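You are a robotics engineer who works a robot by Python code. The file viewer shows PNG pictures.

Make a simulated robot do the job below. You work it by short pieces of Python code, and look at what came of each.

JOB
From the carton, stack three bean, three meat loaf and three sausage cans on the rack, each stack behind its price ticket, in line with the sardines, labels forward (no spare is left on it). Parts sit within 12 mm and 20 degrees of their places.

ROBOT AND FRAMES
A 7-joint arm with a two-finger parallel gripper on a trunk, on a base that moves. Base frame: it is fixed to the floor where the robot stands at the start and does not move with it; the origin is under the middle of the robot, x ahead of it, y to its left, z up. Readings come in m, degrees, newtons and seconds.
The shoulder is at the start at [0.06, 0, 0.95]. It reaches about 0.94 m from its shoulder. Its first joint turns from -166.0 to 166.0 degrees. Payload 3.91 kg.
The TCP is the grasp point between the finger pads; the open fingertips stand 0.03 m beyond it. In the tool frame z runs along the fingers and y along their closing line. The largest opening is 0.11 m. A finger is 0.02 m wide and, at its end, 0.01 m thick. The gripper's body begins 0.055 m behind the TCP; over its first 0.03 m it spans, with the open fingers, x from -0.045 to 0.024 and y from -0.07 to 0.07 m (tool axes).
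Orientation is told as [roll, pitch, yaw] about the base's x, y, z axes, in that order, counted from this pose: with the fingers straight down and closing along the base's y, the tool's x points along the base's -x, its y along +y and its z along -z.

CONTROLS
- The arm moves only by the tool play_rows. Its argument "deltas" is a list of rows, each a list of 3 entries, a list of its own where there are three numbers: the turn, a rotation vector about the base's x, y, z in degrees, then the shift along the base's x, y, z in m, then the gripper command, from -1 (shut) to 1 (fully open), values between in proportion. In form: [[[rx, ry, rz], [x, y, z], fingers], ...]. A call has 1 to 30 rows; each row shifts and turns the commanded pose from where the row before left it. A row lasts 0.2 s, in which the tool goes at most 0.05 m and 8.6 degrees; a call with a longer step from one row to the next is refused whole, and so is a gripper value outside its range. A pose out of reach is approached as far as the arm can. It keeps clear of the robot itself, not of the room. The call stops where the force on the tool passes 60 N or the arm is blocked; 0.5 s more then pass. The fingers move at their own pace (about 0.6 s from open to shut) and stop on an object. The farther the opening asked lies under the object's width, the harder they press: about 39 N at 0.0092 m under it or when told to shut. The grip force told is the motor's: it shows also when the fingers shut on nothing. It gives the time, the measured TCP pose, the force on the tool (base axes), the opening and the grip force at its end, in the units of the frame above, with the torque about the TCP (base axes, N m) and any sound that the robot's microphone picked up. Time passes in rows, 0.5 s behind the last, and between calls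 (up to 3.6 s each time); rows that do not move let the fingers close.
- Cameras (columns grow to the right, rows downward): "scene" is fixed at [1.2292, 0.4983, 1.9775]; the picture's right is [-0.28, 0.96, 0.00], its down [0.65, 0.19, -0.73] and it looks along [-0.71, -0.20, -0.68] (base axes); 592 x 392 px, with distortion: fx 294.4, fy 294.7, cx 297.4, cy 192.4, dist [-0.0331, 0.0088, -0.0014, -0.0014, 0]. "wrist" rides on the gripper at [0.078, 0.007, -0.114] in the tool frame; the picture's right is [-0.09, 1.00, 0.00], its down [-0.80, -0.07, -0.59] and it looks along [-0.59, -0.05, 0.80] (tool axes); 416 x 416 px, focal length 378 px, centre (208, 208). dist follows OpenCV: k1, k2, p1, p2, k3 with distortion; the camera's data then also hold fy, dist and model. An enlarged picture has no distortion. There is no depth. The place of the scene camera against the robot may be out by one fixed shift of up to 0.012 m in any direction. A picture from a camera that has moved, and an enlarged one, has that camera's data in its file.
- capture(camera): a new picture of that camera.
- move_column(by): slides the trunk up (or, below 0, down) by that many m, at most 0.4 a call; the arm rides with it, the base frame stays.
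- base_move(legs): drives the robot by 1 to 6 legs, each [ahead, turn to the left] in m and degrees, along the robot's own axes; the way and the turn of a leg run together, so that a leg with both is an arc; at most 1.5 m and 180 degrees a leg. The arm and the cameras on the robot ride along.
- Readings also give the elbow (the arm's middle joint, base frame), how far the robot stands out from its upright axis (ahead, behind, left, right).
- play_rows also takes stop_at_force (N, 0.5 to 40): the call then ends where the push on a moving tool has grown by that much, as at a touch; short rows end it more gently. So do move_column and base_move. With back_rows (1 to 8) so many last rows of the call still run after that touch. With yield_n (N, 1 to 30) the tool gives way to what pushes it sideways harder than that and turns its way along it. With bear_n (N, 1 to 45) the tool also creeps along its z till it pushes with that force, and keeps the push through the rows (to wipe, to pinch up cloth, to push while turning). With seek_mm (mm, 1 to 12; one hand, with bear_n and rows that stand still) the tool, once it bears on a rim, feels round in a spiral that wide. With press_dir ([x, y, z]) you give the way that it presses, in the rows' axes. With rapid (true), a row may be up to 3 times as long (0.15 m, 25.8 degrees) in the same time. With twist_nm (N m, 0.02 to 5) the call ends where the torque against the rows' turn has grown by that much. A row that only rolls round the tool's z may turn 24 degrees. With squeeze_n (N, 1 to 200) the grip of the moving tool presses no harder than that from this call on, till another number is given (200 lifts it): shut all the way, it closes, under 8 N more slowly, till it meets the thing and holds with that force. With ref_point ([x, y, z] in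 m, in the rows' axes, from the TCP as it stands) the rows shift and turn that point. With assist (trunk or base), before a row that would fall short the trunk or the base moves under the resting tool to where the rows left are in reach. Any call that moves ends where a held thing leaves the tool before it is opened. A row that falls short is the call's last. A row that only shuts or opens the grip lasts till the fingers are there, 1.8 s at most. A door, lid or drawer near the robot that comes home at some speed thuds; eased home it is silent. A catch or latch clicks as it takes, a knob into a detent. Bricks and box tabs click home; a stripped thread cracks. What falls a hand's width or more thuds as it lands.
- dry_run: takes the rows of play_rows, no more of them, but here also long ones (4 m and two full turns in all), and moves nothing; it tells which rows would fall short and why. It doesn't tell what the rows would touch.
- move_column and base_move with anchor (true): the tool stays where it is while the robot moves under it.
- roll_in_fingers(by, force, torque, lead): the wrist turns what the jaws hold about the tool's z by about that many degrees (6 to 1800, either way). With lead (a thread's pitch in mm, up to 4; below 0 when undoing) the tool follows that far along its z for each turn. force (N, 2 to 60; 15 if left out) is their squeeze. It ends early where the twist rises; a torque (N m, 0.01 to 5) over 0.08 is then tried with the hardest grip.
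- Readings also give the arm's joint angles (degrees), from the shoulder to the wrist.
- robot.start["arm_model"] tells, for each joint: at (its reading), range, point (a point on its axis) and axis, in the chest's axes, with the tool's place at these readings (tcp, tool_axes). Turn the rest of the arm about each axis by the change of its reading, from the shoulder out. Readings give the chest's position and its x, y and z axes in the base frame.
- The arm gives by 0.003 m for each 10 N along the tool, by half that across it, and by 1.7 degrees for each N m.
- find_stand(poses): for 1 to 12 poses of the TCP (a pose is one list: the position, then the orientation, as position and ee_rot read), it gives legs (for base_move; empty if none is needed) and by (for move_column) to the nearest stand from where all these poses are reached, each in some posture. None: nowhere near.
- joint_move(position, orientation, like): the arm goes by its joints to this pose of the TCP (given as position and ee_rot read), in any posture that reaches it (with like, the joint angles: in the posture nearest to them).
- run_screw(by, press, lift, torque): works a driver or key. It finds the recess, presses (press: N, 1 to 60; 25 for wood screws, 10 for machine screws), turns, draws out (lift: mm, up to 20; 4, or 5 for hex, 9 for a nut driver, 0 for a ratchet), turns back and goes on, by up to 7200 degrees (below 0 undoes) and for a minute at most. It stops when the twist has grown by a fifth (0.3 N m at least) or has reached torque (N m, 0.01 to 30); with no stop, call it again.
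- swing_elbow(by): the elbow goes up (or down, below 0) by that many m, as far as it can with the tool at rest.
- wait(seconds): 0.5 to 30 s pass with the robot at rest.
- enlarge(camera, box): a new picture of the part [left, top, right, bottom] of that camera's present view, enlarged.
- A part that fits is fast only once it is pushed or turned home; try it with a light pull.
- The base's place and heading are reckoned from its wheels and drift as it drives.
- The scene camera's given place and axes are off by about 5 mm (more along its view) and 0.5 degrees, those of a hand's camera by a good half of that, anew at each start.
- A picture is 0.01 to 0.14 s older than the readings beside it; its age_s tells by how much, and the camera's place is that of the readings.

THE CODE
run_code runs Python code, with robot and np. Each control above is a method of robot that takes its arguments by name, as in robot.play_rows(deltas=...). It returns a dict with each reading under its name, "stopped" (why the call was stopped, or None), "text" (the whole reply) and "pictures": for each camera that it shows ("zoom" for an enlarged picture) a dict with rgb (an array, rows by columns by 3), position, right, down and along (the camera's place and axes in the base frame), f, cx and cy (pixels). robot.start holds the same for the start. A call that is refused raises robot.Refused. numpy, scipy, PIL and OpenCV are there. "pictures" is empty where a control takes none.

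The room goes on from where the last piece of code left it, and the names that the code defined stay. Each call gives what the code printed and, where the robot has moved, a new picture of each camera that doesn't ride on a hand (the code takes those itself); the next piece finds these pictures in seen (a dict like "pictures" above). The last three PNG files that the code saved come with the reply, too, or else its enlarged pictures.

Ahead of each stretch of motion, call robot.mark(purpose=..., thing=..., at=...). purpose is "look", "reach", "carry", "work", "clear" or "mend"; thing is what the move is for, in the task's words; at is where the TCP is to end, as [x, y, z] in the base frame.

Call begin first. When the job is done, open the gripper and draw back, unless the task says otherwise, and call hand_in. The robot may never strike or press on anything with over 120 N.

Request:
begin()

```text
The code runs in /workdir/runs/start0.
time: 0.0
position: [0.3306, 0.0571, 1.2994]
ee_rot: [0.0, 0.1, -0.1]
ft_force: [-0.3, -0.1, -0.1]
moment: [0.02, 0.01, 0.01]
opening: 0.1101
gripper_force: 0.2
joint angles: [-17.9, -9.9, -4.6, 76.2, -0.9, 113.6, 13.0]
elbow: [0.0319, -0.0104, 1.3335]
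trunk travel left (down, up): [-0.395, 0.215]
robot x, y, heading: [0.0014, -0.0002, -0.1]
stands out: [0.38, 0.25, 0.274, 0.258]
chest position: [-0.0003, 0.0014, 0.9499]
chest axes: [[1.0, 0.0, 0.0], [0.0, 1.0, -0.0001], [0.0, 0.0001, 1.0]]
at 0 s; pictures: scene
```

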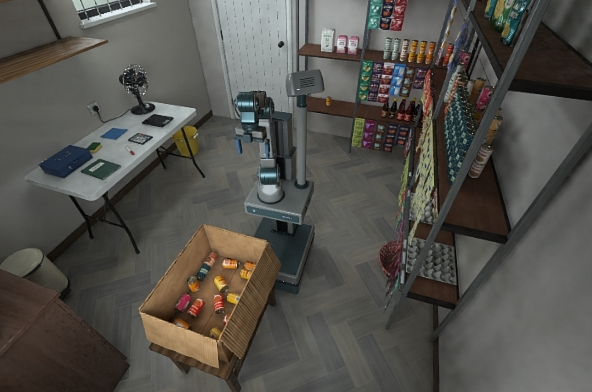

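```python
print(robot.start.keys())
for k,v in robot.start.items():
    if k not in ('pictures',): print(k, v)
p=robot.start['pictures']
for k,v in p.items():
    print(k,{a:b for a,b in v.items() if a!='rgb'})
from PIL import Image
def sv(pic,name,scale=1):
    im=Image.fromarray(np.asarray(pic['rgb']).astype(np.uint8))
    if scale!=1: im=im.resize((int(im.width*scale),int(im.height*scale)),Image.LANCZOS)
    im.save(name)
r=robot.enlarge(camera='scene',box=[130,215,290,375]); z1=r['pictures']['zoom']; print(z1['rgb'].shape,{a:b for a,b in z1.items() if a!='rgb'}); sv(z1,'z1.png')
r=robot.enlarge(camera='scene',box=[370,0,592,330]); z2=r['pictures']['zoom']; sv(z2,'z2.png')
r=robot.enlarge(camera='scene',box=[290,0,470,160]); z3=r['pictures']['zoom']; sv(z3,'z3.png')
```

```text
dict_keys(['stopped', 'text', 'time', 'position', 'ee_rot', 'ft_force', 'moment', 'opening', 'gripper_force', 'joint angles', 'elbow', 'trunk travel left (down, up)', 'robot x, y, heading', 'stands out', 'chest position', 'chest axes', 'pictures', 'arm_model'])
stopped None
text time: 0.0
position: [0.3306, 0.0571, 1.2994]
ee_rot: [0.0, 0.1, -0.1]
ft_force: [-0.3, -0.1, -0.1]
moment: [0.02, 0.01, 0.01]
opening: 0.1101
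gripper_force: 0.2
joint angles: [-17.9, -9.9, -4.6, 76.2, -0.9, 113.6, 13.0]
elbow: [0.0319, -0.0104, 1.3335]
trunk travel left (down, up): [-0.395, 0.215]
robot x, y, heading: [0.0014, -0.0002, -0.1]
stands out: [0.38, 0.25, 0.274, 0.258]
chest position: [-0.0003, 0.0014, 0.9499]
chest axes: [[1.0, 0.0, 0.0], [0.0, 1.0, -0.0001], [0.0, 0.0001, 1.0]]
time 0.0
position [0.3306, 0.0571, 1.2994]
ee_rot [0.0, 0.1, -0.1]
ft_force [-0.3, -0.1, -0.1]
moment [0.02, 0.01, 0.01]
opening 0.1101
gripper_force 0.2
joint angles [-17.9, -9.9, -4.6, 76.2, -0.9, 113.6, 13.0]
elbow [0.0319, -0.0104, 1.3335]
trunk travel left (down, up) [-0.395, 0.215]
robot x, y, heading [0.0014, -0.0002, -0.1]
stands out [0.38, 0.25, 0.274, 0.258]
chest position [-0.0003, 0.0014, 0.9499]
chest axes [[1.0, 0.0, 0.0], [0.0, 1.0, -0.0001], [0.0, 0.0001, 1.0]]
arm_model {'at': [-17.9, -9.88, -4.63, 76.25, -0.87, 113.6, 13.0], 'range': [[-164.0, 164.0], [-84.0, 118.0], [-147.0, 147.0], [2.0, 147.0], [-164.0, 164.0], [-115.0, 115.0], [-172.0, 172.0]], 'point': [[0.06, -0.0001, -0.1599], [0.06, -0.0001, 0.0001], [0.0414, -0.0061, 0.1124], [0.0342, -0.0117, 0.3809], [0.1196, 0.0074, 0.4604], [0.3321, 0.0565, 0.5557], [0.3321, 0.0565, 0.4857]], 'axis': [[0.0, 0.0001, -1.0], [-0.3074, 0.9516, 0.0001], [-0.1633, -0.0529, 0.9852], [-0.2307, 0.9729, 0.0139], [0.8929, 0.206, 0.4004], [-0.2248, 0.9744, 0.0001], [0.0001, 0.0001, -1.0]], 'slides': [False, False, False, False, False, False, False], 'tcp': [0.3321, 0.0565, 0.3507], 'tool_axes': [[-1.0, 0.0002, -0.0001], [0.0002, 1.0, 0.0001], [0.0001, 0.0001, -1.0]]}
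scene {'position': array([1.2292, 0.4983, 1.9775]), 'right': array([-0.2778,  0.9606,  0.    ]), 'down': array([ 0.6519,  0.1886, -0.7345]), 'along': array([-0.7055, -0.2041, -0.6787]), 'f': 294.4, 'cx': 297.4, 'cy': 192.4, 'fy': 294.7, 'dist': array([-0.0331,  0.0088, -0.0014, -0.0014,  0.    ]), 'model': 'radial', 'age_s': 0.047}
wrist {'position': array([0.2531, 0.0638, 1.415 ]), 'right': array([ 0.0901,  0.9959, -0.0011]), 'down': array([ 0.8005, -0.0717,  0.5951]), 'along': array([ 0.5925, -0.0545, -0.8038]), 'f': 377.5, 'cx': 208.0, 'cy': 208.0, 'age_s': 0.017}
(393, 592, 3) {'position': array([1.2292, 0.4983, 1.9775]), 'right': array([-0.2778,  0.9606,  0.    ]), 'down': array([ 0.6519,  0.1886, -0.7345]), 'along': array([-0.7055, -0.2041, -0.6787]), 'f': 705.3, 'cx': 509.0, 'cy': -54.2, 'age_s': 0.047}
at 0 s; pictures: z1.png, z2.png, z3.png
```

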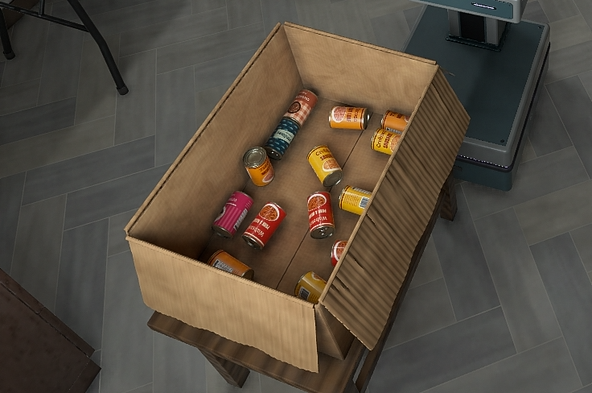

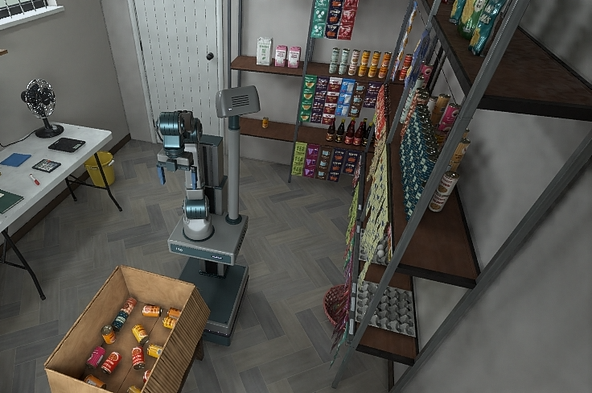

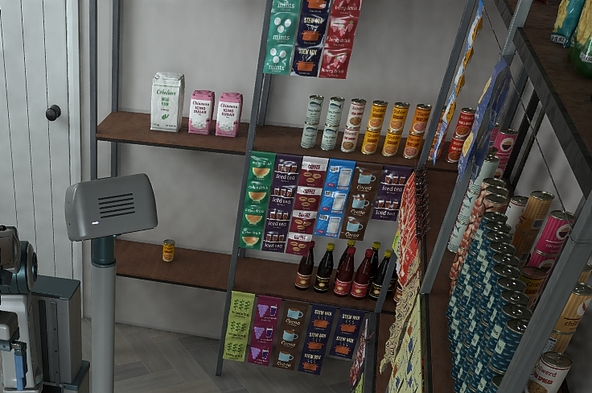

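```python
def zoom(box,name,cam='scene',scale=2):
    r=robot.enlarge(camera=cam,box=box); z=r['pictures']['zoom']; sv(z,name,scale); return z
zc=zoom([160,245,265,345],'z1.png')
zb=zoom([390,120,540,270],'z2.png')
zd=zoom([390,20,510,140],'z3.png')
```

```text
at 0 s; pictures: z1.png, z2.png, z3.png
```

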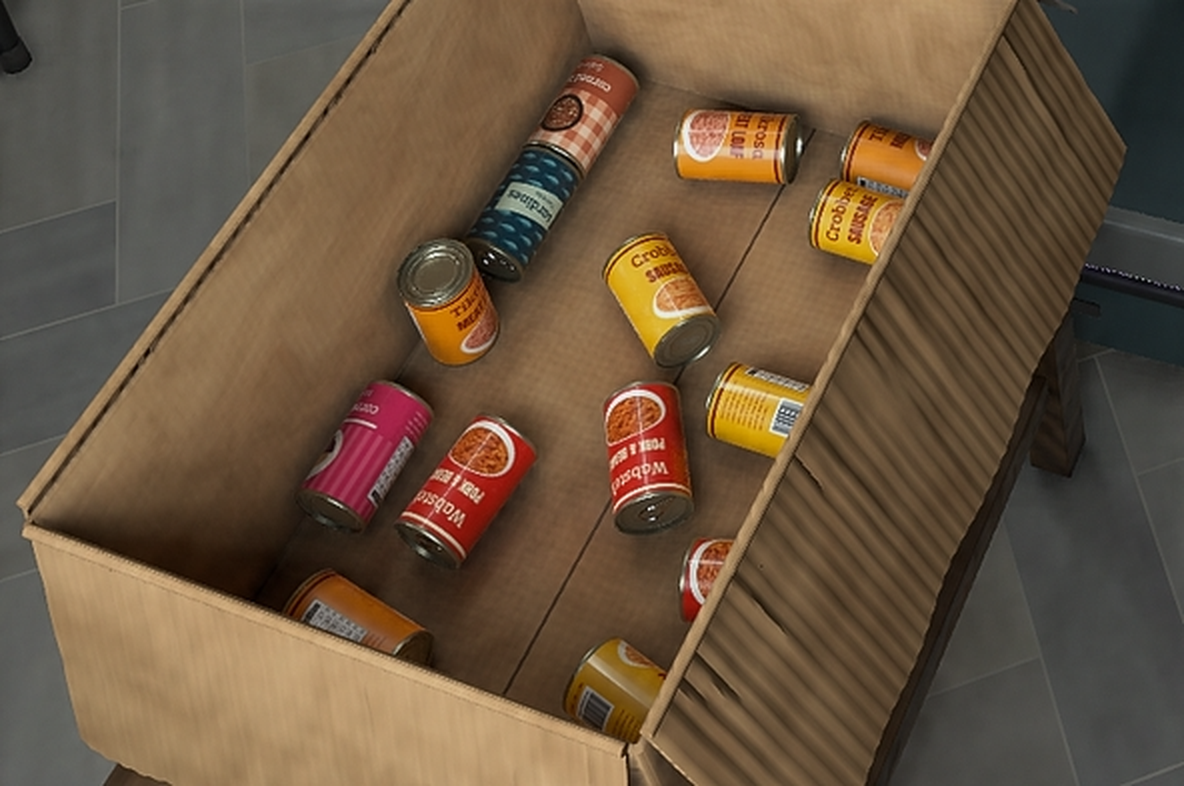

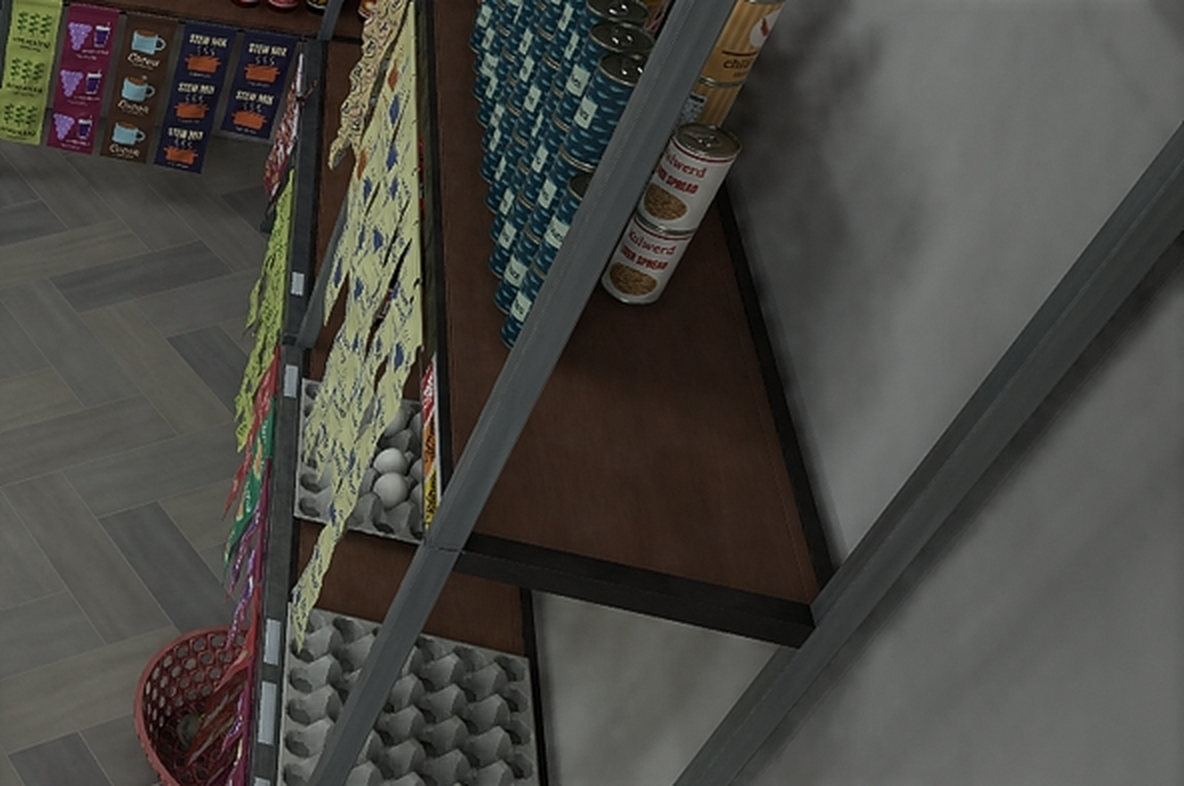

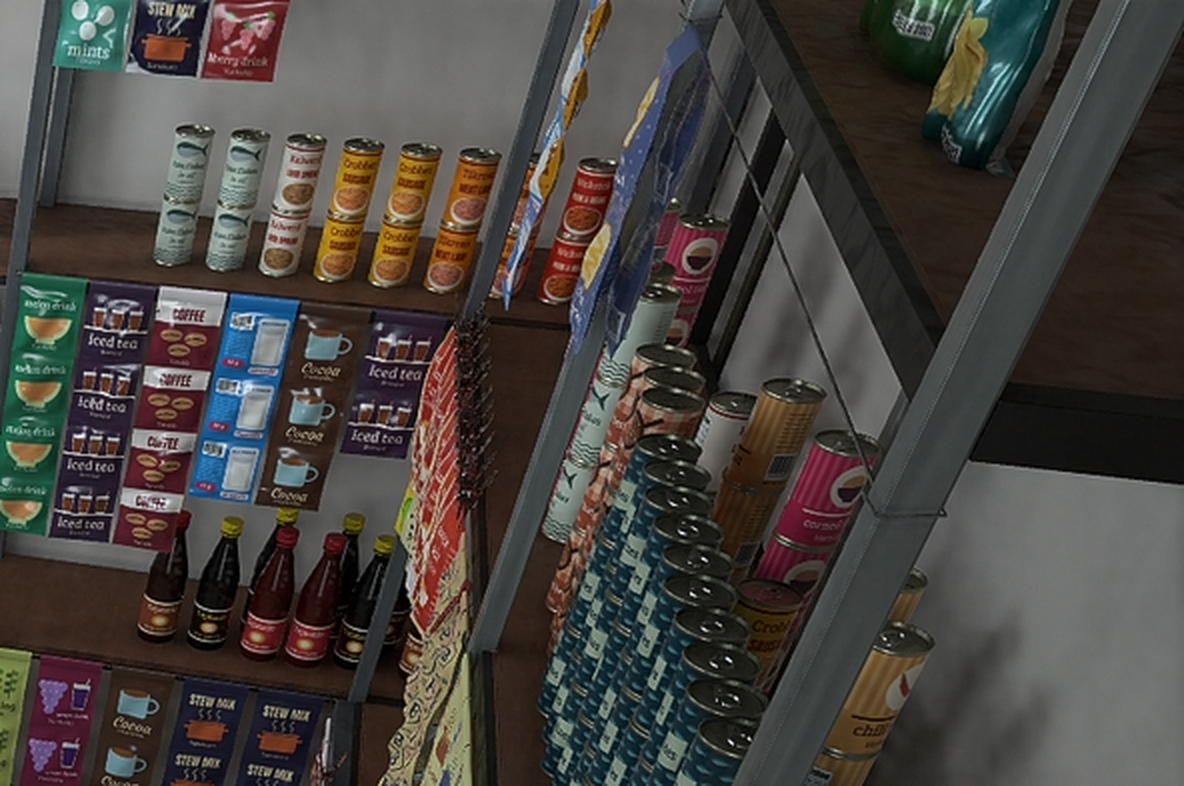

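```python
r=robot.capture(camera='wrist'); w0=r['pictures']['wrist']; sv(w0,'w.png',2)
r=robot.capture(camera='scene'); s0=r['pictures']['scene']; sv(s0,'s.png',3)
```

```text
at 0 s; pictures: w.png, s.png
```

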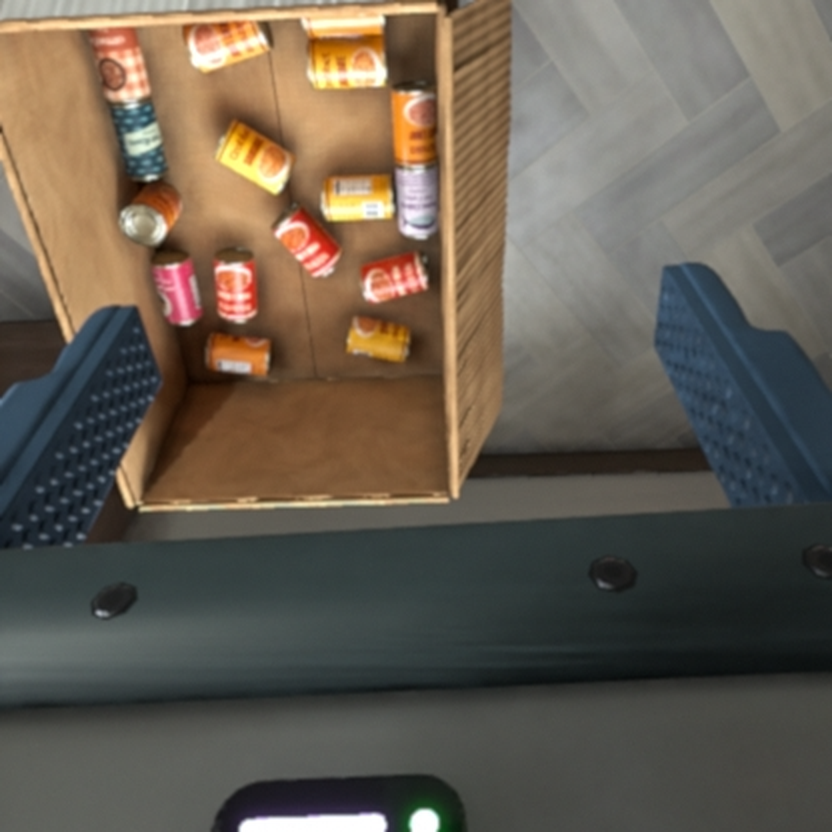

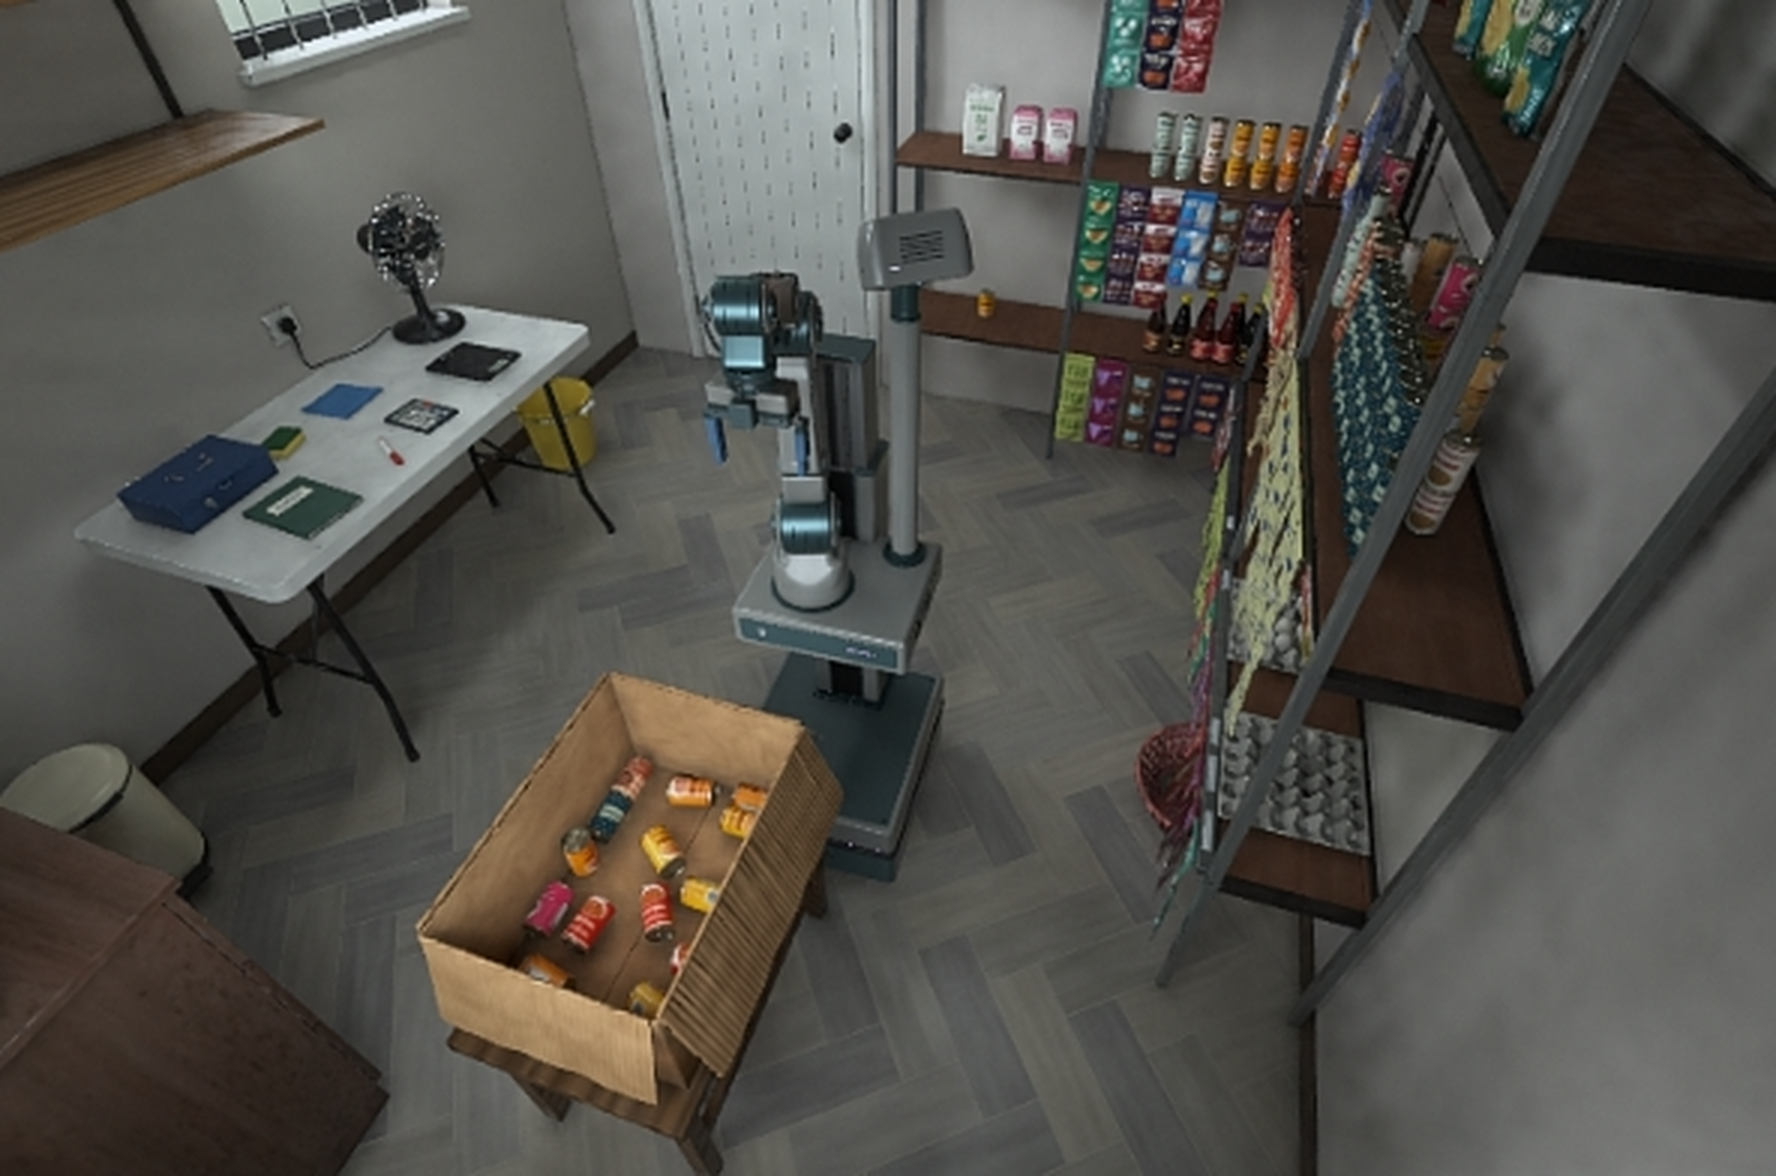

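```python
import cv2
def ray(pic,u,v):
    if 'dist' in pic and pic.get('dist') is not None:
        K=np.array([[pic['f'],0,pic['cx']],[0,pic.get('fy',pic['f']),pic['cy']],[0,0,1]])
        x,y=cv2.undistortPoints(np.array([[[u,v]]],float),K,np.array(pic['dist']))[0,0]
    else:
        x=(u-pic['cx'])/pic['f']; y=(v-pic['cy'])/pic['f']
    d=np.array(pic['along'])+x*np.array(pic['right'])+y*np.array(pic['down'])
    return np.array(pic['position']),d/np.linalg.norm(d)
def proj(pic,P):
    P=np.atleast_2d(P)-np.array(pic['position'])
    z=P@np.array(pic['along']); x=P@np.array(pic['right'])/z; y=P@np.array(pic['down'])/z
    if 'dist' in pic and pic.get('dist') is not None:
        k1,k2,p1,p2,k3=pic['dist']; r2=x*x+y*y; s=1+k1*r2+k2*r2*r2+k3*r2**3
        x,y=x*s+2*p1*x*y+p2*(r2+2*x*x), y*s+p1*(r2+2*y*y)+2*p2*x*y
    return np.stack([pic['cx']+pic['f']*x,pic['cy']+pic.get('fy',pic['f'])*y],-1)
def hit(pic,u,v,ax,val):
    o,d=ray(pic,u,v); return o+d*(val-o[ax])/d[ax]
def tri(*obs):
    A=np.zeros((3,3));b=np.zeros(3);rs=[]
    for pic,u,v in obs:
        o,d=ray(pic,u,v); M=np.eye(3)-np.outer(d,d); A+=M;b+=M@o; rs.append((o,M))
    P=np.linalg.solve(A,b); return P,[round(float(np.linalg.norm(M@(P-o))),4) for o,M in rs]
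def mosaic(cam,box,Z=6,tw=98,th=65):
    l,t,r_,b=box
    base=robot.capture(camera=cam)['pictures'][cam]
    F=base['f']*Z
    cx=(base['cx']-l)*Z; cy=(base['cy']-t)*Z
    W=int((r_-l)*Z);H=int((b-t)*Z)
    acc=np.zeros((H,W,3));wt=np.zeros((H,W))
    HH,WW=base['rgb'].shape[:2]
    for y in np.arange(t-3,b+3,th-10):
        for x in np.arange(l-3,r_+3,tw-10):
            x0=int(min(max(x,0),WW-tw));y0=int(min(max(y,0),HH-th))
            z=robot.enlarge(camera=cam,box=[x0,y0,x0+tw,y0+th])['pictures']['zoom']
            s=F/z['f']
            M=np.array([[s,0,cx-s*z['cx']],[0,s,cy-s*z['cy']]])
            im=cv2.warpAffine(np.asarray(z['rgb']).astype(np.float32),M,(W,H),flags=cv2.INTER_LINEAR)
            m=np.zeros(z['rgb'].shape[:2],np.float32);m[2:-2,2:-2]=1
            m=cv2.warpAffine(m,M,(W,H),flags=cv2.INTER_NEAREST)
            acc+=im*m[...,None];wt+=m
    out=dict(position=base['position'],right=base['right'],down=base['down'],along=base['along'],f=F,cx=cx,cy=cy,rgb=(acc/np.maximum(wt,1e-6)[...,None]).clip(0,255).astype(np.uint8))
    return out
mS=mosaic('scene',[400,110,540,270]); sv(mS,'mS.png')
mC=mosaic('scene',[130,215,290,385]); sv(mC,'mC.png')
zt=zoom([420,180,455,230],'z3.png')
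```

```text
at 0 s; pictures: mS.png, mC.png, z3.png
```

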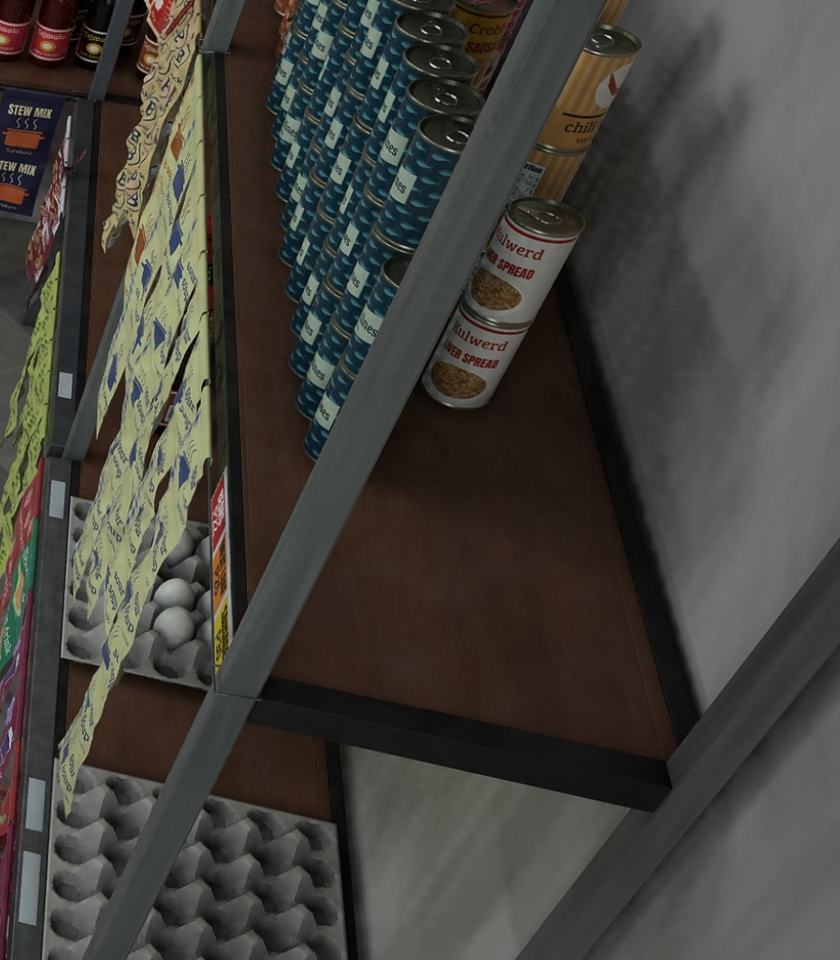

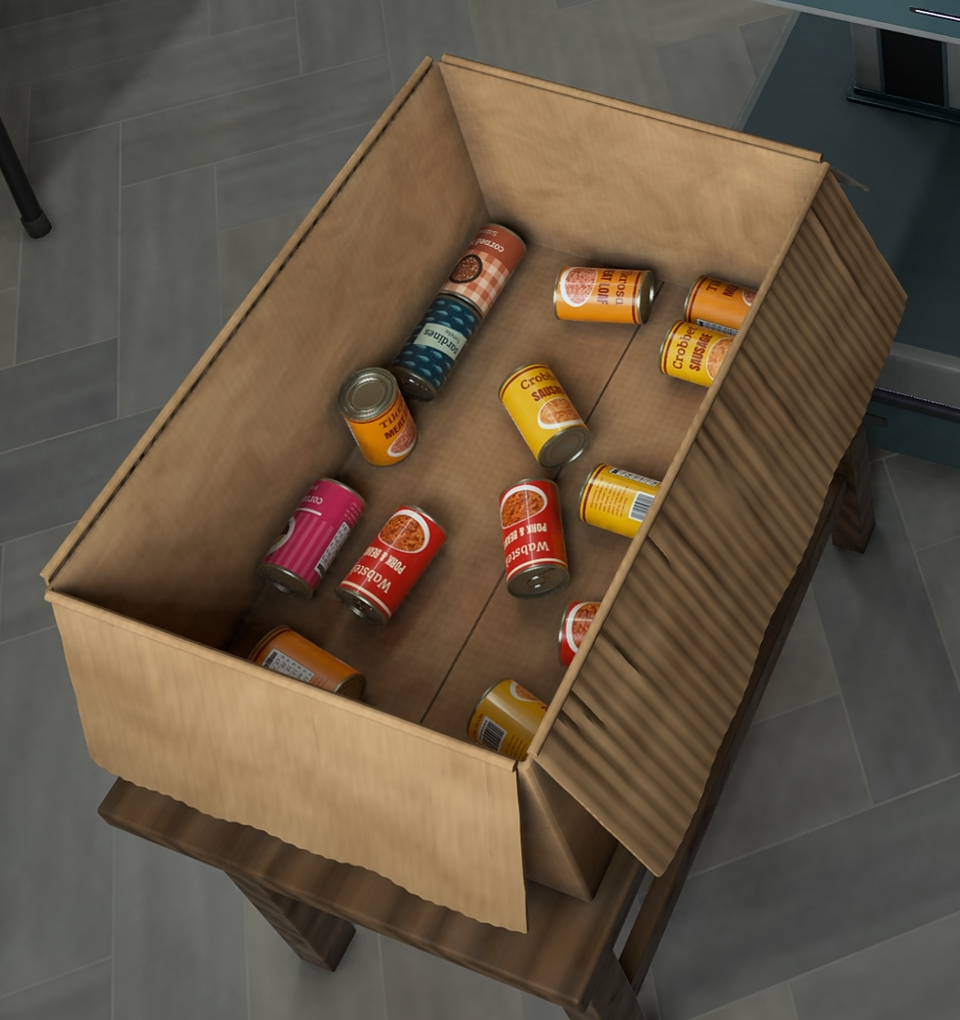

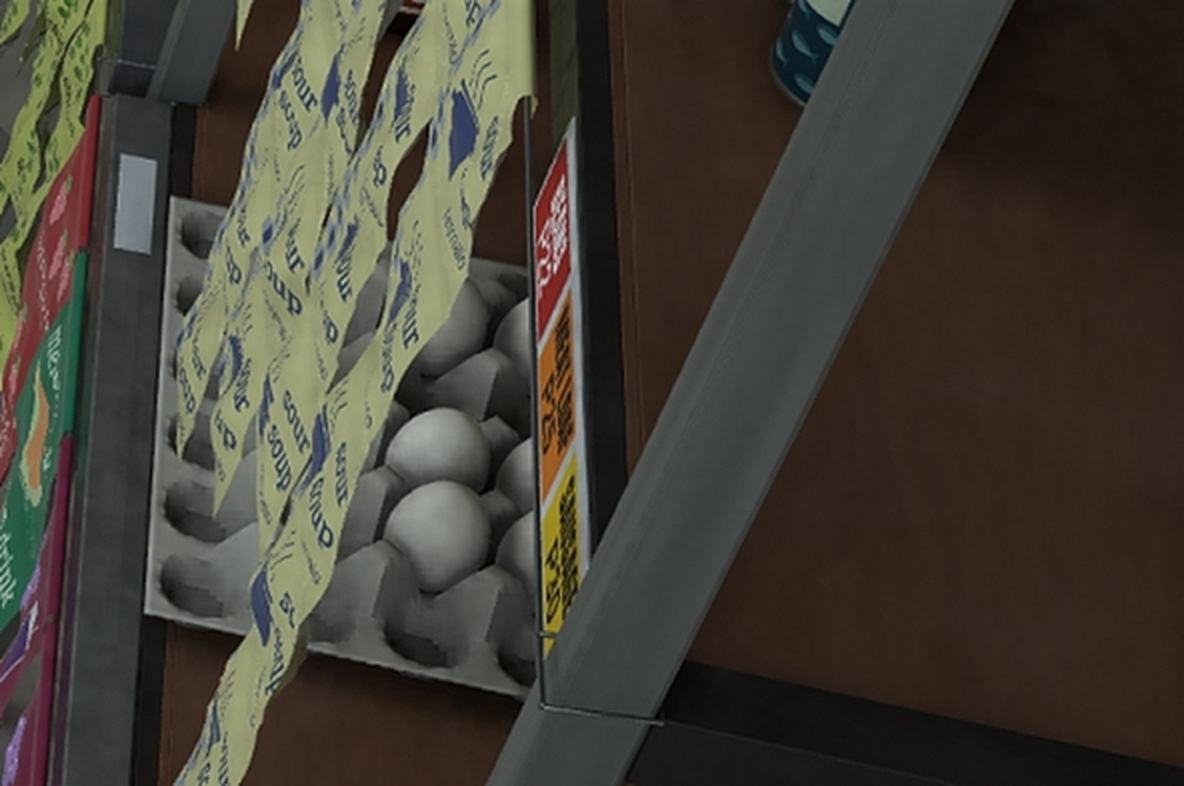

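```python
mW=mosaic('wrist',[0,0,260,270],Z=4,tw=104,th=104); sv(mW,'mW.png')
print({k:v for k,v in mW.items() if k!='rgb'})
```

```text
{'position': array([0.2531, 0.0638, 1.415 ]), 'right': array([ 0.0901,  0.9959, -0.0011]), 'down': array([ 0.8005, -0.0717,  0.5951]), 'along': array([ 0.5925, -0.0545, -0.8038]), 'f': 1510.0, 'cx': 832.0, 'cy': 832.0}
at 0 s; pictures: mW.png
```

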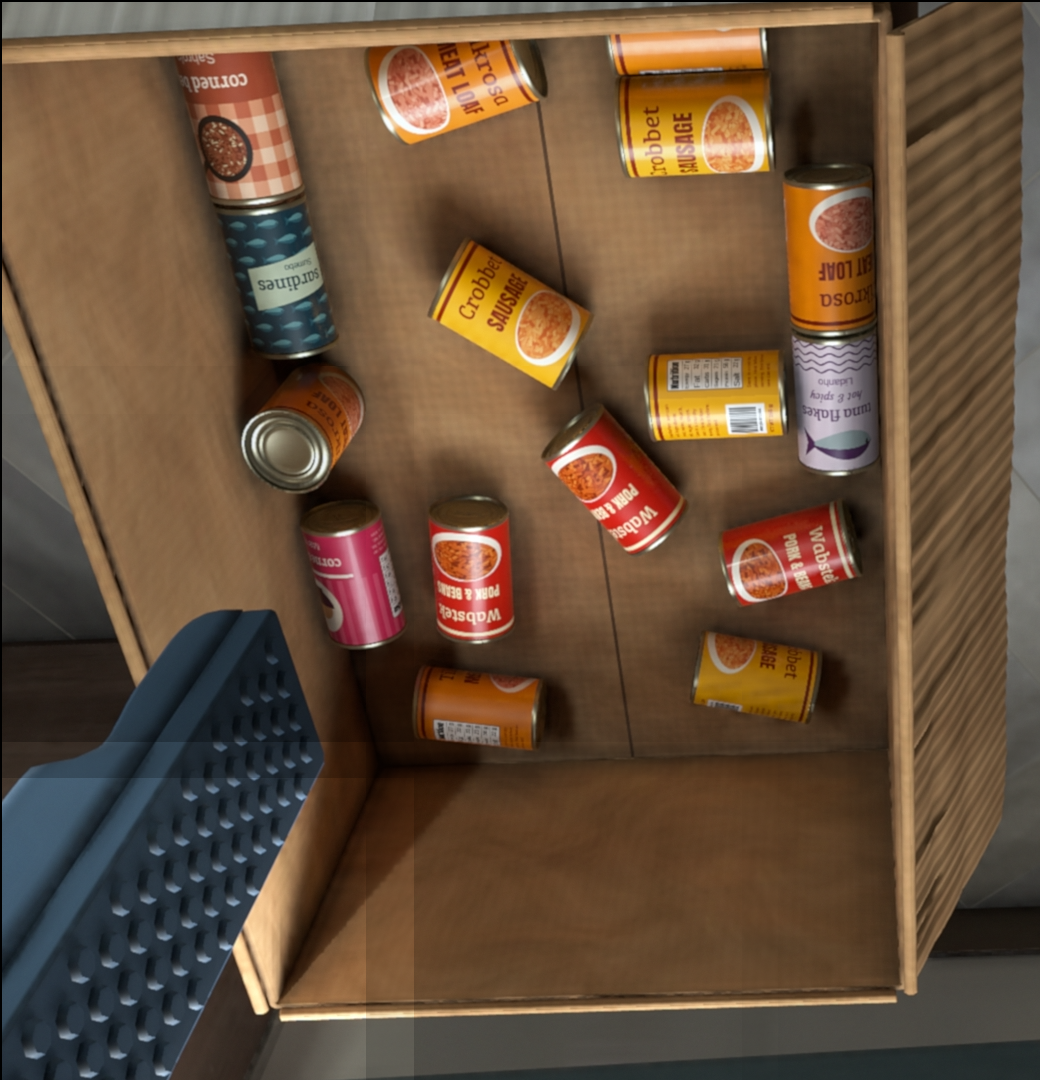

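```python
np.set_printoptions(precision=4,suppress=True)
pairs={'rim near+y':((886,22),(826,160)),'rim far+y':((903,993),(524,760)),'rim far-y':((272,1012),(46,590)),
'M4 top':((286,450),(369,393)),'seam':None,'S1 pic':((547,327),(559,412)),'B1 pic':((466,555),(407,531)),'B2 pic':((584,474),(525,505)),'M1 pic':((412,91),(580,287)),'corned pic':((224,148),(466,270))}
for k,v in pairs.items():
    if v: print(k,*tri((mW,*v[0]),(mC,*v[1])))
# floor seam
for z in (0.40,0.42,0.44,0.46,0.48,0.5):
    print(z,hit(mW,632,755,2,z),hit(mW,541,110,2,z),hit(mC,420,722,2,z),hit(mC,662,284,2,z))
# shelf guesses
for z in (0.9,1.0,1.05,1.1,1.15,1.2):
    print(z,[hit(mS,u,v,2,z).round(3) for u,v in [(226,466),(232,640),(262,678),(668,760),(456,406),(305,440),(223,55)]])
print('post foot',hit(s0,1163/3,983/3,2,0),hit(s0,1298/3,1022/3,2,0),hit(s0,1050/3,457/3,2,0))
```

```text
rim near+y [0.352  0.0786 0.7386] [0.0033, 0.0033]
rim far+y [0.8764 0.0553 0.7352] [0.0059, 0.0059]
rim far-y [ 0.863  -0.3342  0.7288] [0.0061, 0.0061]
M4 top [ 0.5762 -0.2912  0.5488] [0.0047, 0.0047]
S1 pic [ 0.5293 -0.1306  0.513 ] [0.0022, 0.0022]
B1 pic [ 0.6696 -0.2093  0.5135] [0.006, 0.006]
B2 pic [ 0.6206 -0.1217  0.5148] [0.0062, 0.0062]
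M1 pic [ 0.3971 -0.1783  0.5042] [0.0042, 0.0042]
corned pic [ 0.4151 -0.2886  0.5135] [0.0029, 0.0029]
0.4 [ 0.91   -0.1586  0.4   ] [ 0.4326 -0.1341  0.4   ] [ 0.7765 -0.1574  0.4   ] [ 0.3106 -0.1405  0.4   ]
0.42 [ 0.897  -0.1542  0.42  ] [ 0.429  -0.1302  0.42  ] [ 0.7823 -0.1491  0.42  ] [ 0.3223 -0.1324  0.42  ]
0.44 [ 0.8841 -0.1498  0.44  ] [ 0.4255 -0.1263  0.44  ] [ 0.788  -0.1408  0.44  ] [ 0.3339 -0.1243  0.44  ]
0.46 [ 0.8712 -0.1455  0.46  ] [ 0.4219 -0.1224  0.46  ] [ 0.7937 -0.1325  0.46  ] [ 0.3456 -0.1162  0.46  ]
0.48 [ 0.8582 -0.1411  0.48  ] [ 0.4184 -0.1185  0.48  ] [ 0.7995 -0.1242  0.48  ] [ 0.3572 -0.1081  0.48  ]
0.5 [ 0.8453 -0.1367  0.5   ] [ 0.4149 -0.1146  0.5   ] [ 0.8052 -0.1158  0.5   ] [ 0.3689 -0.1     0.5   ]
0.9 [array([-0.141,  0.903,  0.9  ]), array([0.085, 0.895, 0.9  ]), array([0.122, 0.916, 0.9  ]), array([0.124, 1.211, 0.9  ]), array([-0.293,  1.118,  0.9  ]), array([-0.2  ,  0.976,  0.9  ]), array([-0.942,  0.944,  0.9  ])]
1.0 [array([-0.014,  0.866,  1.   ]), array([0.191, 0.858, 1.   ]), array([0.225, 0.877, 1.   ]), array([0.227, 1.145, 1.   ]), array([-0.151,  1.061,  1.   ]), array([-0.068,  0.931,  1.   ]), array([-0.741,  0.902,  1.   ])]
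1.05 [array([0.049, 0.847, 1.05 ]), array([0.244, 0.84 , 1.05 ]), array([0.276, 0.858, 1.05 ]), array([0.278, 1.112, 1.05 ]), array([-0.081,  1.032,  1.05 ]), array([-0.001,  0.909,  1.05 ]), array([-0.64 ,  0.882,  1.05 ])]
1.1 [array([0.113, 0.828, 1.1  ]), array([0.297, 0.822, 1.1  ]), array([0.328, 0.839, 1.1  ]), array([0.329, 1.079, 1.1  ]), array([-0.01 ,  1.003,  1.1  ]), array([0.065, 0.887, 1.1  ]), array([-0.539,  0.861,  1.1  ])]
1.15 [array([0.177, 0.809, 1.15 ]), array([0.35 , 0.803, 1.15 ]), array([0.379, 0.819, 1.15 ]), array([0.381, 1.046, 1.15 ]), array([0.06 , 0.974, 1.15 ]), array([0.131, 0.865, 1.15 ]), array([-0.438,  0.84 ,  1.15 ])]
1.2 [array([0.24, 0.79, 1.2 ]), array([0.404, 0.785, 1.2  ]), array([0.43, 0.8 , 1.2 ]), array([0.432, 1.013, 1.2  ]), array([0.131, 0.945, 1.2  ]), array([0.198, 0.843, 1.2  ]), array([-0.338,  0.82 ,  1.2  ])]
post foot [0.2817 0.8511 0.    ] [0.2891 1.1394 0.    ] [-1.6547  0.3009  0.    ]
at 0 s; pictures: none, as the robot has not moved
```

```python
mU=mosaic('scene',[430,0,592,130]); sv(mU,'mU.png')
mB=mosaic('scene',[225,60,420,340],Z=4,tw=147,th=98); sv(mB,'mB.png')
mL=mosaic('scene',[370,200,520,360]); sv(mL,'mL.png')
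```

```text
at 0 s; pictures: mU.png, mB.png, mL.png
```

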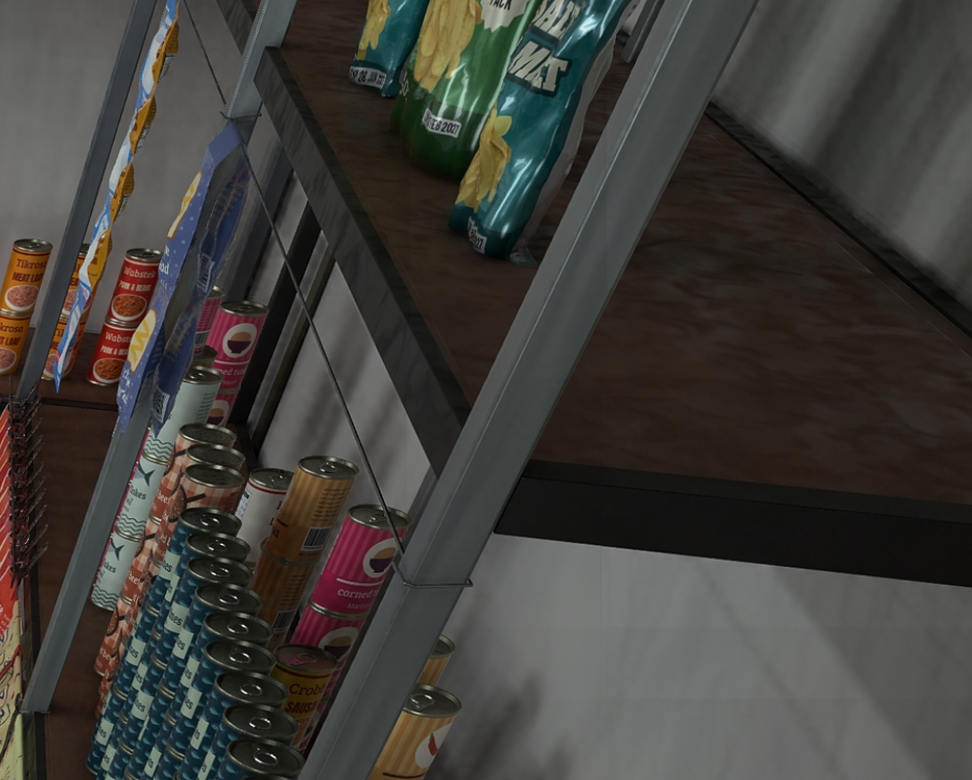

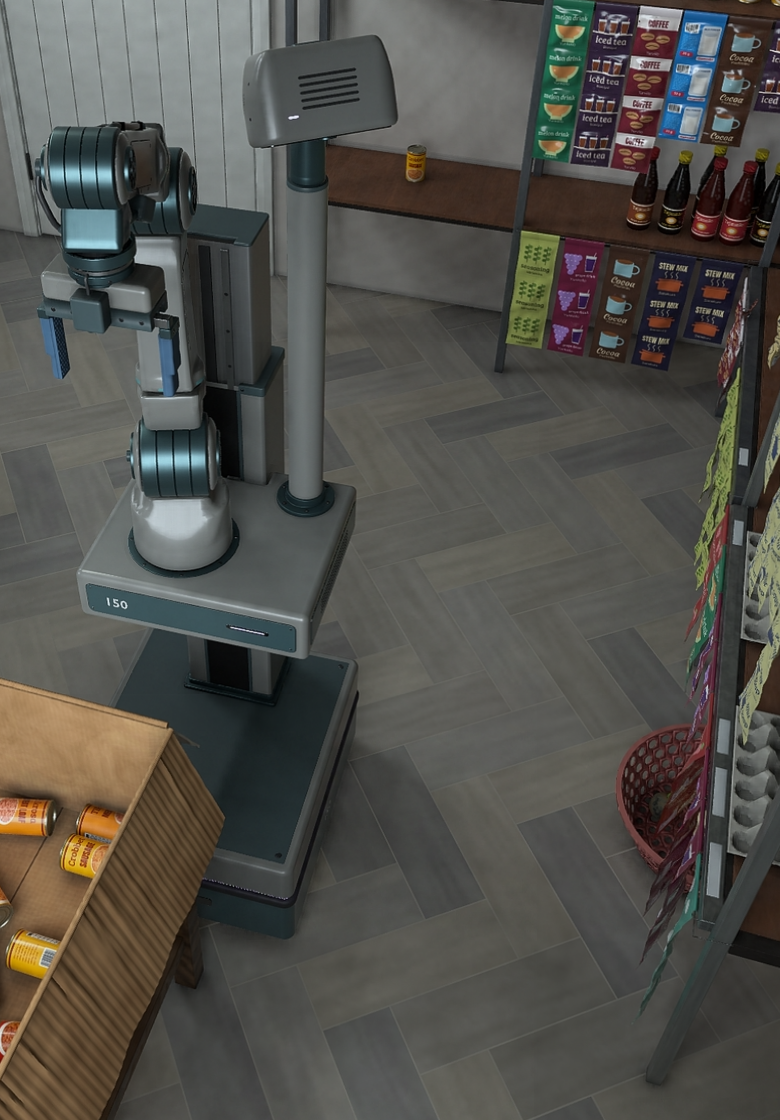

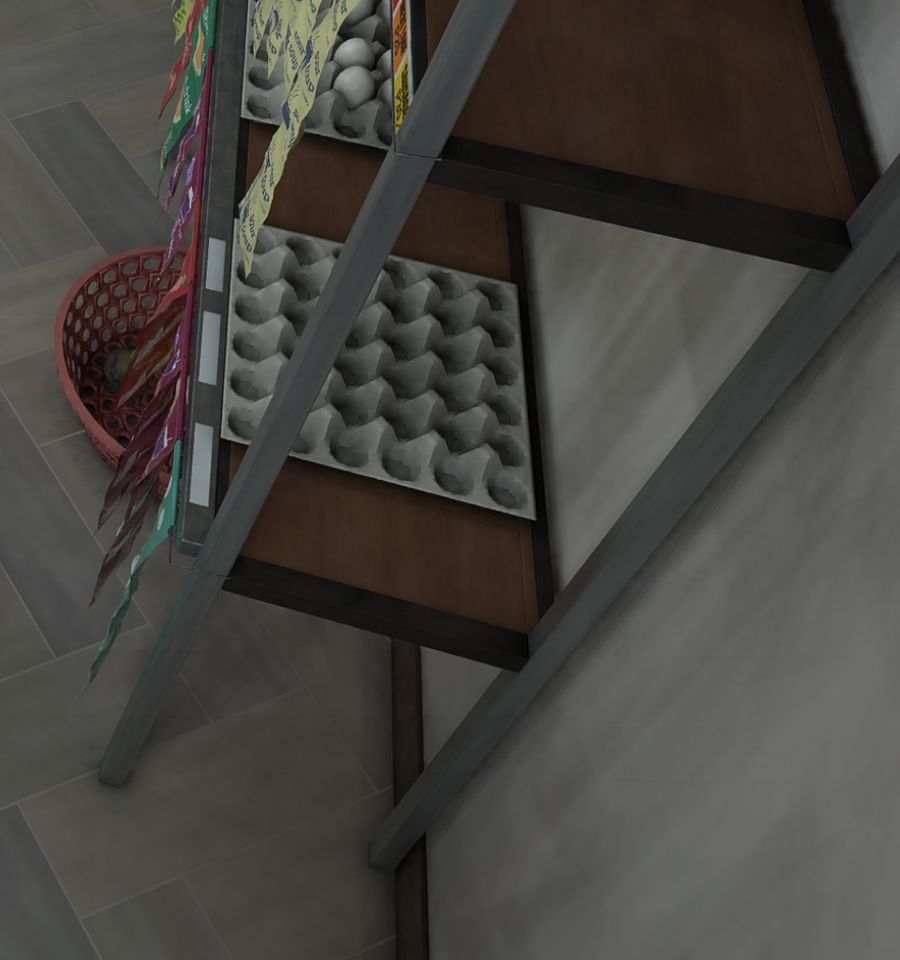

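```python
print('front post foot',hit(mL,99,781,2,0),hit(mL,123,786,2,0),hit(mL,128,776,2,0))
print('back post foot',hit(mL,369,866,2,0),hit(mL,392,870,2,0))
X=0.287
print('shelf end beam top/bottom',hit(mS,262,678,0,X-0.03),hit(mS,256,700,0,X),hit(mS,248,722,0,X),hit(mS,670,785,0,X),hit(mS,657,808,0,X))
print('lower shelf',hit(mL,228,575,0,X),hit(mL,527,655,0,X))
print('upper',hit(mU,520,476,0,X),hit(mU,495,532,0,X),'wire',hit(mU,405,584,0,X),hit(mU,470,584,0,X))
print('base corner',hit(mB,293,938,2,0.02),hit(mB,356,720,2,0.1),'stool leg',hit(mB,200,985,2,0),hit(mC,870,548,2,0),hit(mC,330,968,2,0))
print('chest',hit(mB,310,625,2,0.79),hit(mB,80,575,2,0.79),hit(mB,356,488,2,0.79),'mast',hit(mB,305,503,2,0.79))
print('basket',hit(mB,616,790,2,0.15),hit(mB,680,726,2,0.15),hit(mB,660,868,2,0.15))
print('stool top',hit(mC,100,810,2,0.455),hit(mC,580,1003,2,0.455),'carton bottom corner',hit(mC,590,900,2,0.455))
print('flap',[ (z,hit(mC,907,295,2,z),hit(mC,660,876,2,z)) for z in (0.6,0.65)])
print(robot.find_stand(poses=[[0.76,-0.03,0.49,0,0,0],[0.67,-0.21,0.49,0,0,0],[0.39,-0.17,0.49,0,0,0],[0.08,0.92,1.08,0,-90,90],[0.22,0.92,1.26,0,-90,90]]))
```

```text
front post foot [0.2921 0.8365 0.    ] [0.2903 0.8621 0.    ] [0.2778 0.8668 0.    ]
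back post foot [0.3027 1.1167 0.    ] [0.3001 1.1399 0.    ]
shelf end beam top/bottom [0.257  0.8652 1.0313] [0.287  0.8569 1.0384] [0.287  0.8589 1.0154] [0.287  1.1175 1.0364] [0.287  1.1203 1.0124]
lower shelf [0.287  0.8601 0.4579] [0.287 1.119 0.45 ]
upper [0.287  0.854  1.6561] [0.287  0.8553 1.6299] wire [0.287  0.8291 1.601 ] [0.287  0.8559 1.6044]
base corner [0.2221 0.2133 0.02  ] [-0.2205  0.2171  0.1   ] stool leg [0.3413 0.0788 0.    ] [0.3419 0.079  0.    ] [ 0.8952 -0.2892  0.    ]
chest [0.1715 0.2213 0.79  ] [ 0.1695 -0.1195  0.79  ] [-0.1246  0.2134  0.79  ] mast [-0.069   0.1471  0.79  ]
basket [-0.1577  0.724   0.15  ] [-0.3421  0.8309  0.15  ] [-0.0145  0.811   0.15  ]
stool top [ 0.9248 -0.3468  0.455 ] [0.9404 0.0843 0.455 ] carton bottom corner [0.8749 0.0606 0.455 ]
flap [(0.6, array([0.376 , 0.1593, 0.6   ]), array([0.8809, 0.1432, 0.6   ])), (0.65, array([0.407 , 0.1716, 0.65  ]), array([0.8935, 0.1561, 0.65  ]))]
{'stopped': None, 'text': 'legs: [[0.0, 45.0], [0.5303, 0.0], [0.0, -45.0]]\nby: -0.1', 'legs': [[0.0, 45.0], [0.5303, 0.0], [0.0, -45.0]], 'by': -0.1, 'pictures': {}}
at 0 s; pictures: scene
```

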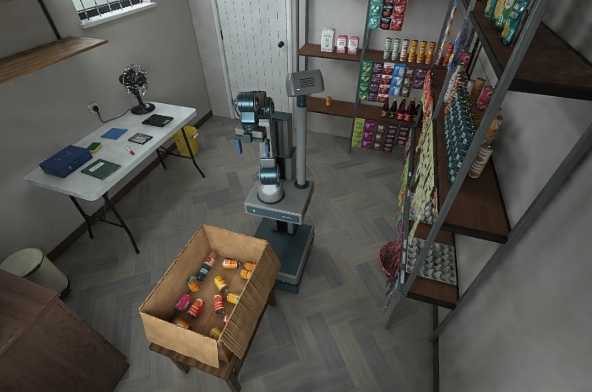

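```python
from scipy.optimize import least_squares, minimize
from scipy.spatial.transform import Rotation as Rot
from scipy.ndimage import map_coordinates, gaussian_filter
for Y in (0.832,0.838):
    print(Y,[hit(zt,u/2,v/2,1,Y).round(4) for u,v in [(567,137),(572,285),(572,290),(577,447),(578,455),(582,600),(535,215),(538,340),(542,505),(546,655)]])
print([hit(mS,u,v,2,1.035).round(3) for u,v in [(304,447),(298,402),(291,360),(290,322),(284,285),(279,250),(275,185),(267,100)]])
for zz in (1.29,1.30,1.31):
    print(zz,[hit(mS,u,v,2,zz).round(3) for u,v in [(447,135),(445,97),(438,60),(432,28)]])
print('liver',hit(mS,456,385,2,1.035),[hit(mS,546,218,2,z) for z in (1.19,1.2)])
def crop(pic,box,name,scale=2,pts=None):
    im=np.asarray(pic['rgb']).astype(np.uint8)
    l,t,r_,b=[int(x) for x in box]
    im=cv2.resize(im[t:b,l:r_],None,fx=scale,fy=scale,interpolation=cv2.INTER_CUBIC)
    if pts is not None:
        for p in pts: cv2.circle(im,(int(round((p[0]-l+.5)*scale-.5)),int(round((p[1]-t+.5)*scale-.5))),1,(0,255,0),-1)
    Image.fromarray(im).save(name)
crop(mS,[200,0,600,480],'a.png',2.5)
crop(mW,[560,0,900,300],'b.png',3)
crop(mC,[540,240,800,420],'c.png',4)
```

```text
0.832 [array([0.1016, 0.832 , 1.0842]), array([0.1599, 0.832 , 1.0782]), array([0.1617, 0.832 , 1.0779]), array([0.2198, 0.832 , 1.0716]), array([0.2232, 0.832 , 1.0719]), array([0.2734, 0.832 , 1.066 ]), array([0.1033, 0.832 , 1.0545]), array([0.1524, 0.832 , 1.0491]), array([0.2139, 0.832 , 1.0424]), array([0.267 , 0.832 , 1.0369])]
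0.838 [array([0.0813, 0.838 , 1.0681]), array([0.1407, 0.838 , 1.062 ]), array([0.1425, 0.838 , 1.0617]), array([0.2016, 0.838 , 1.0554]), array([0.2051, 0.838 , 1.0556]), array([0.2562, 0.838 , 1.0496]), array([0.083 , 0.838 , 1.0379]), array([0.133 , 0.838 , 1.0324]), array([0.1956, 0.838 , 1.0256]), array([0.2497, 0.838 , 1.02  ])]
[array([-0.012,  0.914,  1.035]), array([-0.071,  0.915,  1.035]), array([-0.129,  0.914,  1.035]), array([-0.186,  0.917,  1.035]), array([-0.243,  0.917,  1.035]), array([-0.3  ,  0.917,  1.035]), array([-0.415,  0.922,  1.035]), array([-0.583,  0.926,  1.035])]
1.29 [array([-0.077,  0.934,  1.29 ]), array([-0.135,  0.94 ,  1.29 ]), array([-0.195,  0.943,  1.29 ]), array([-0.249,  0.946,  1.29 ])]
1.3 [array([-0.058,  0.928,  1.3  ]), array([-0.115,  0.934,  1.3  ]), array([-0.174,  0.937,  1.3  ]), array([-0.228,  0.94 ,  1.3  ])]
1.31 [array([-0.039,  0.921,  1.31 ]), array([-0.095,  0.928,  1.31 ]), array([-0.153,  0.93 ,  1.31 ]), array([-0.206,  0.933,  1.31 ])]
liver [-0.1318  1.0445  1.035 ] [array([-0.1539,  1.0544,  1.19  ]), array([-0.1364,  1.0473,  1.2   ])]
at 0 s; pictures: a.png, b.png, c.png
```

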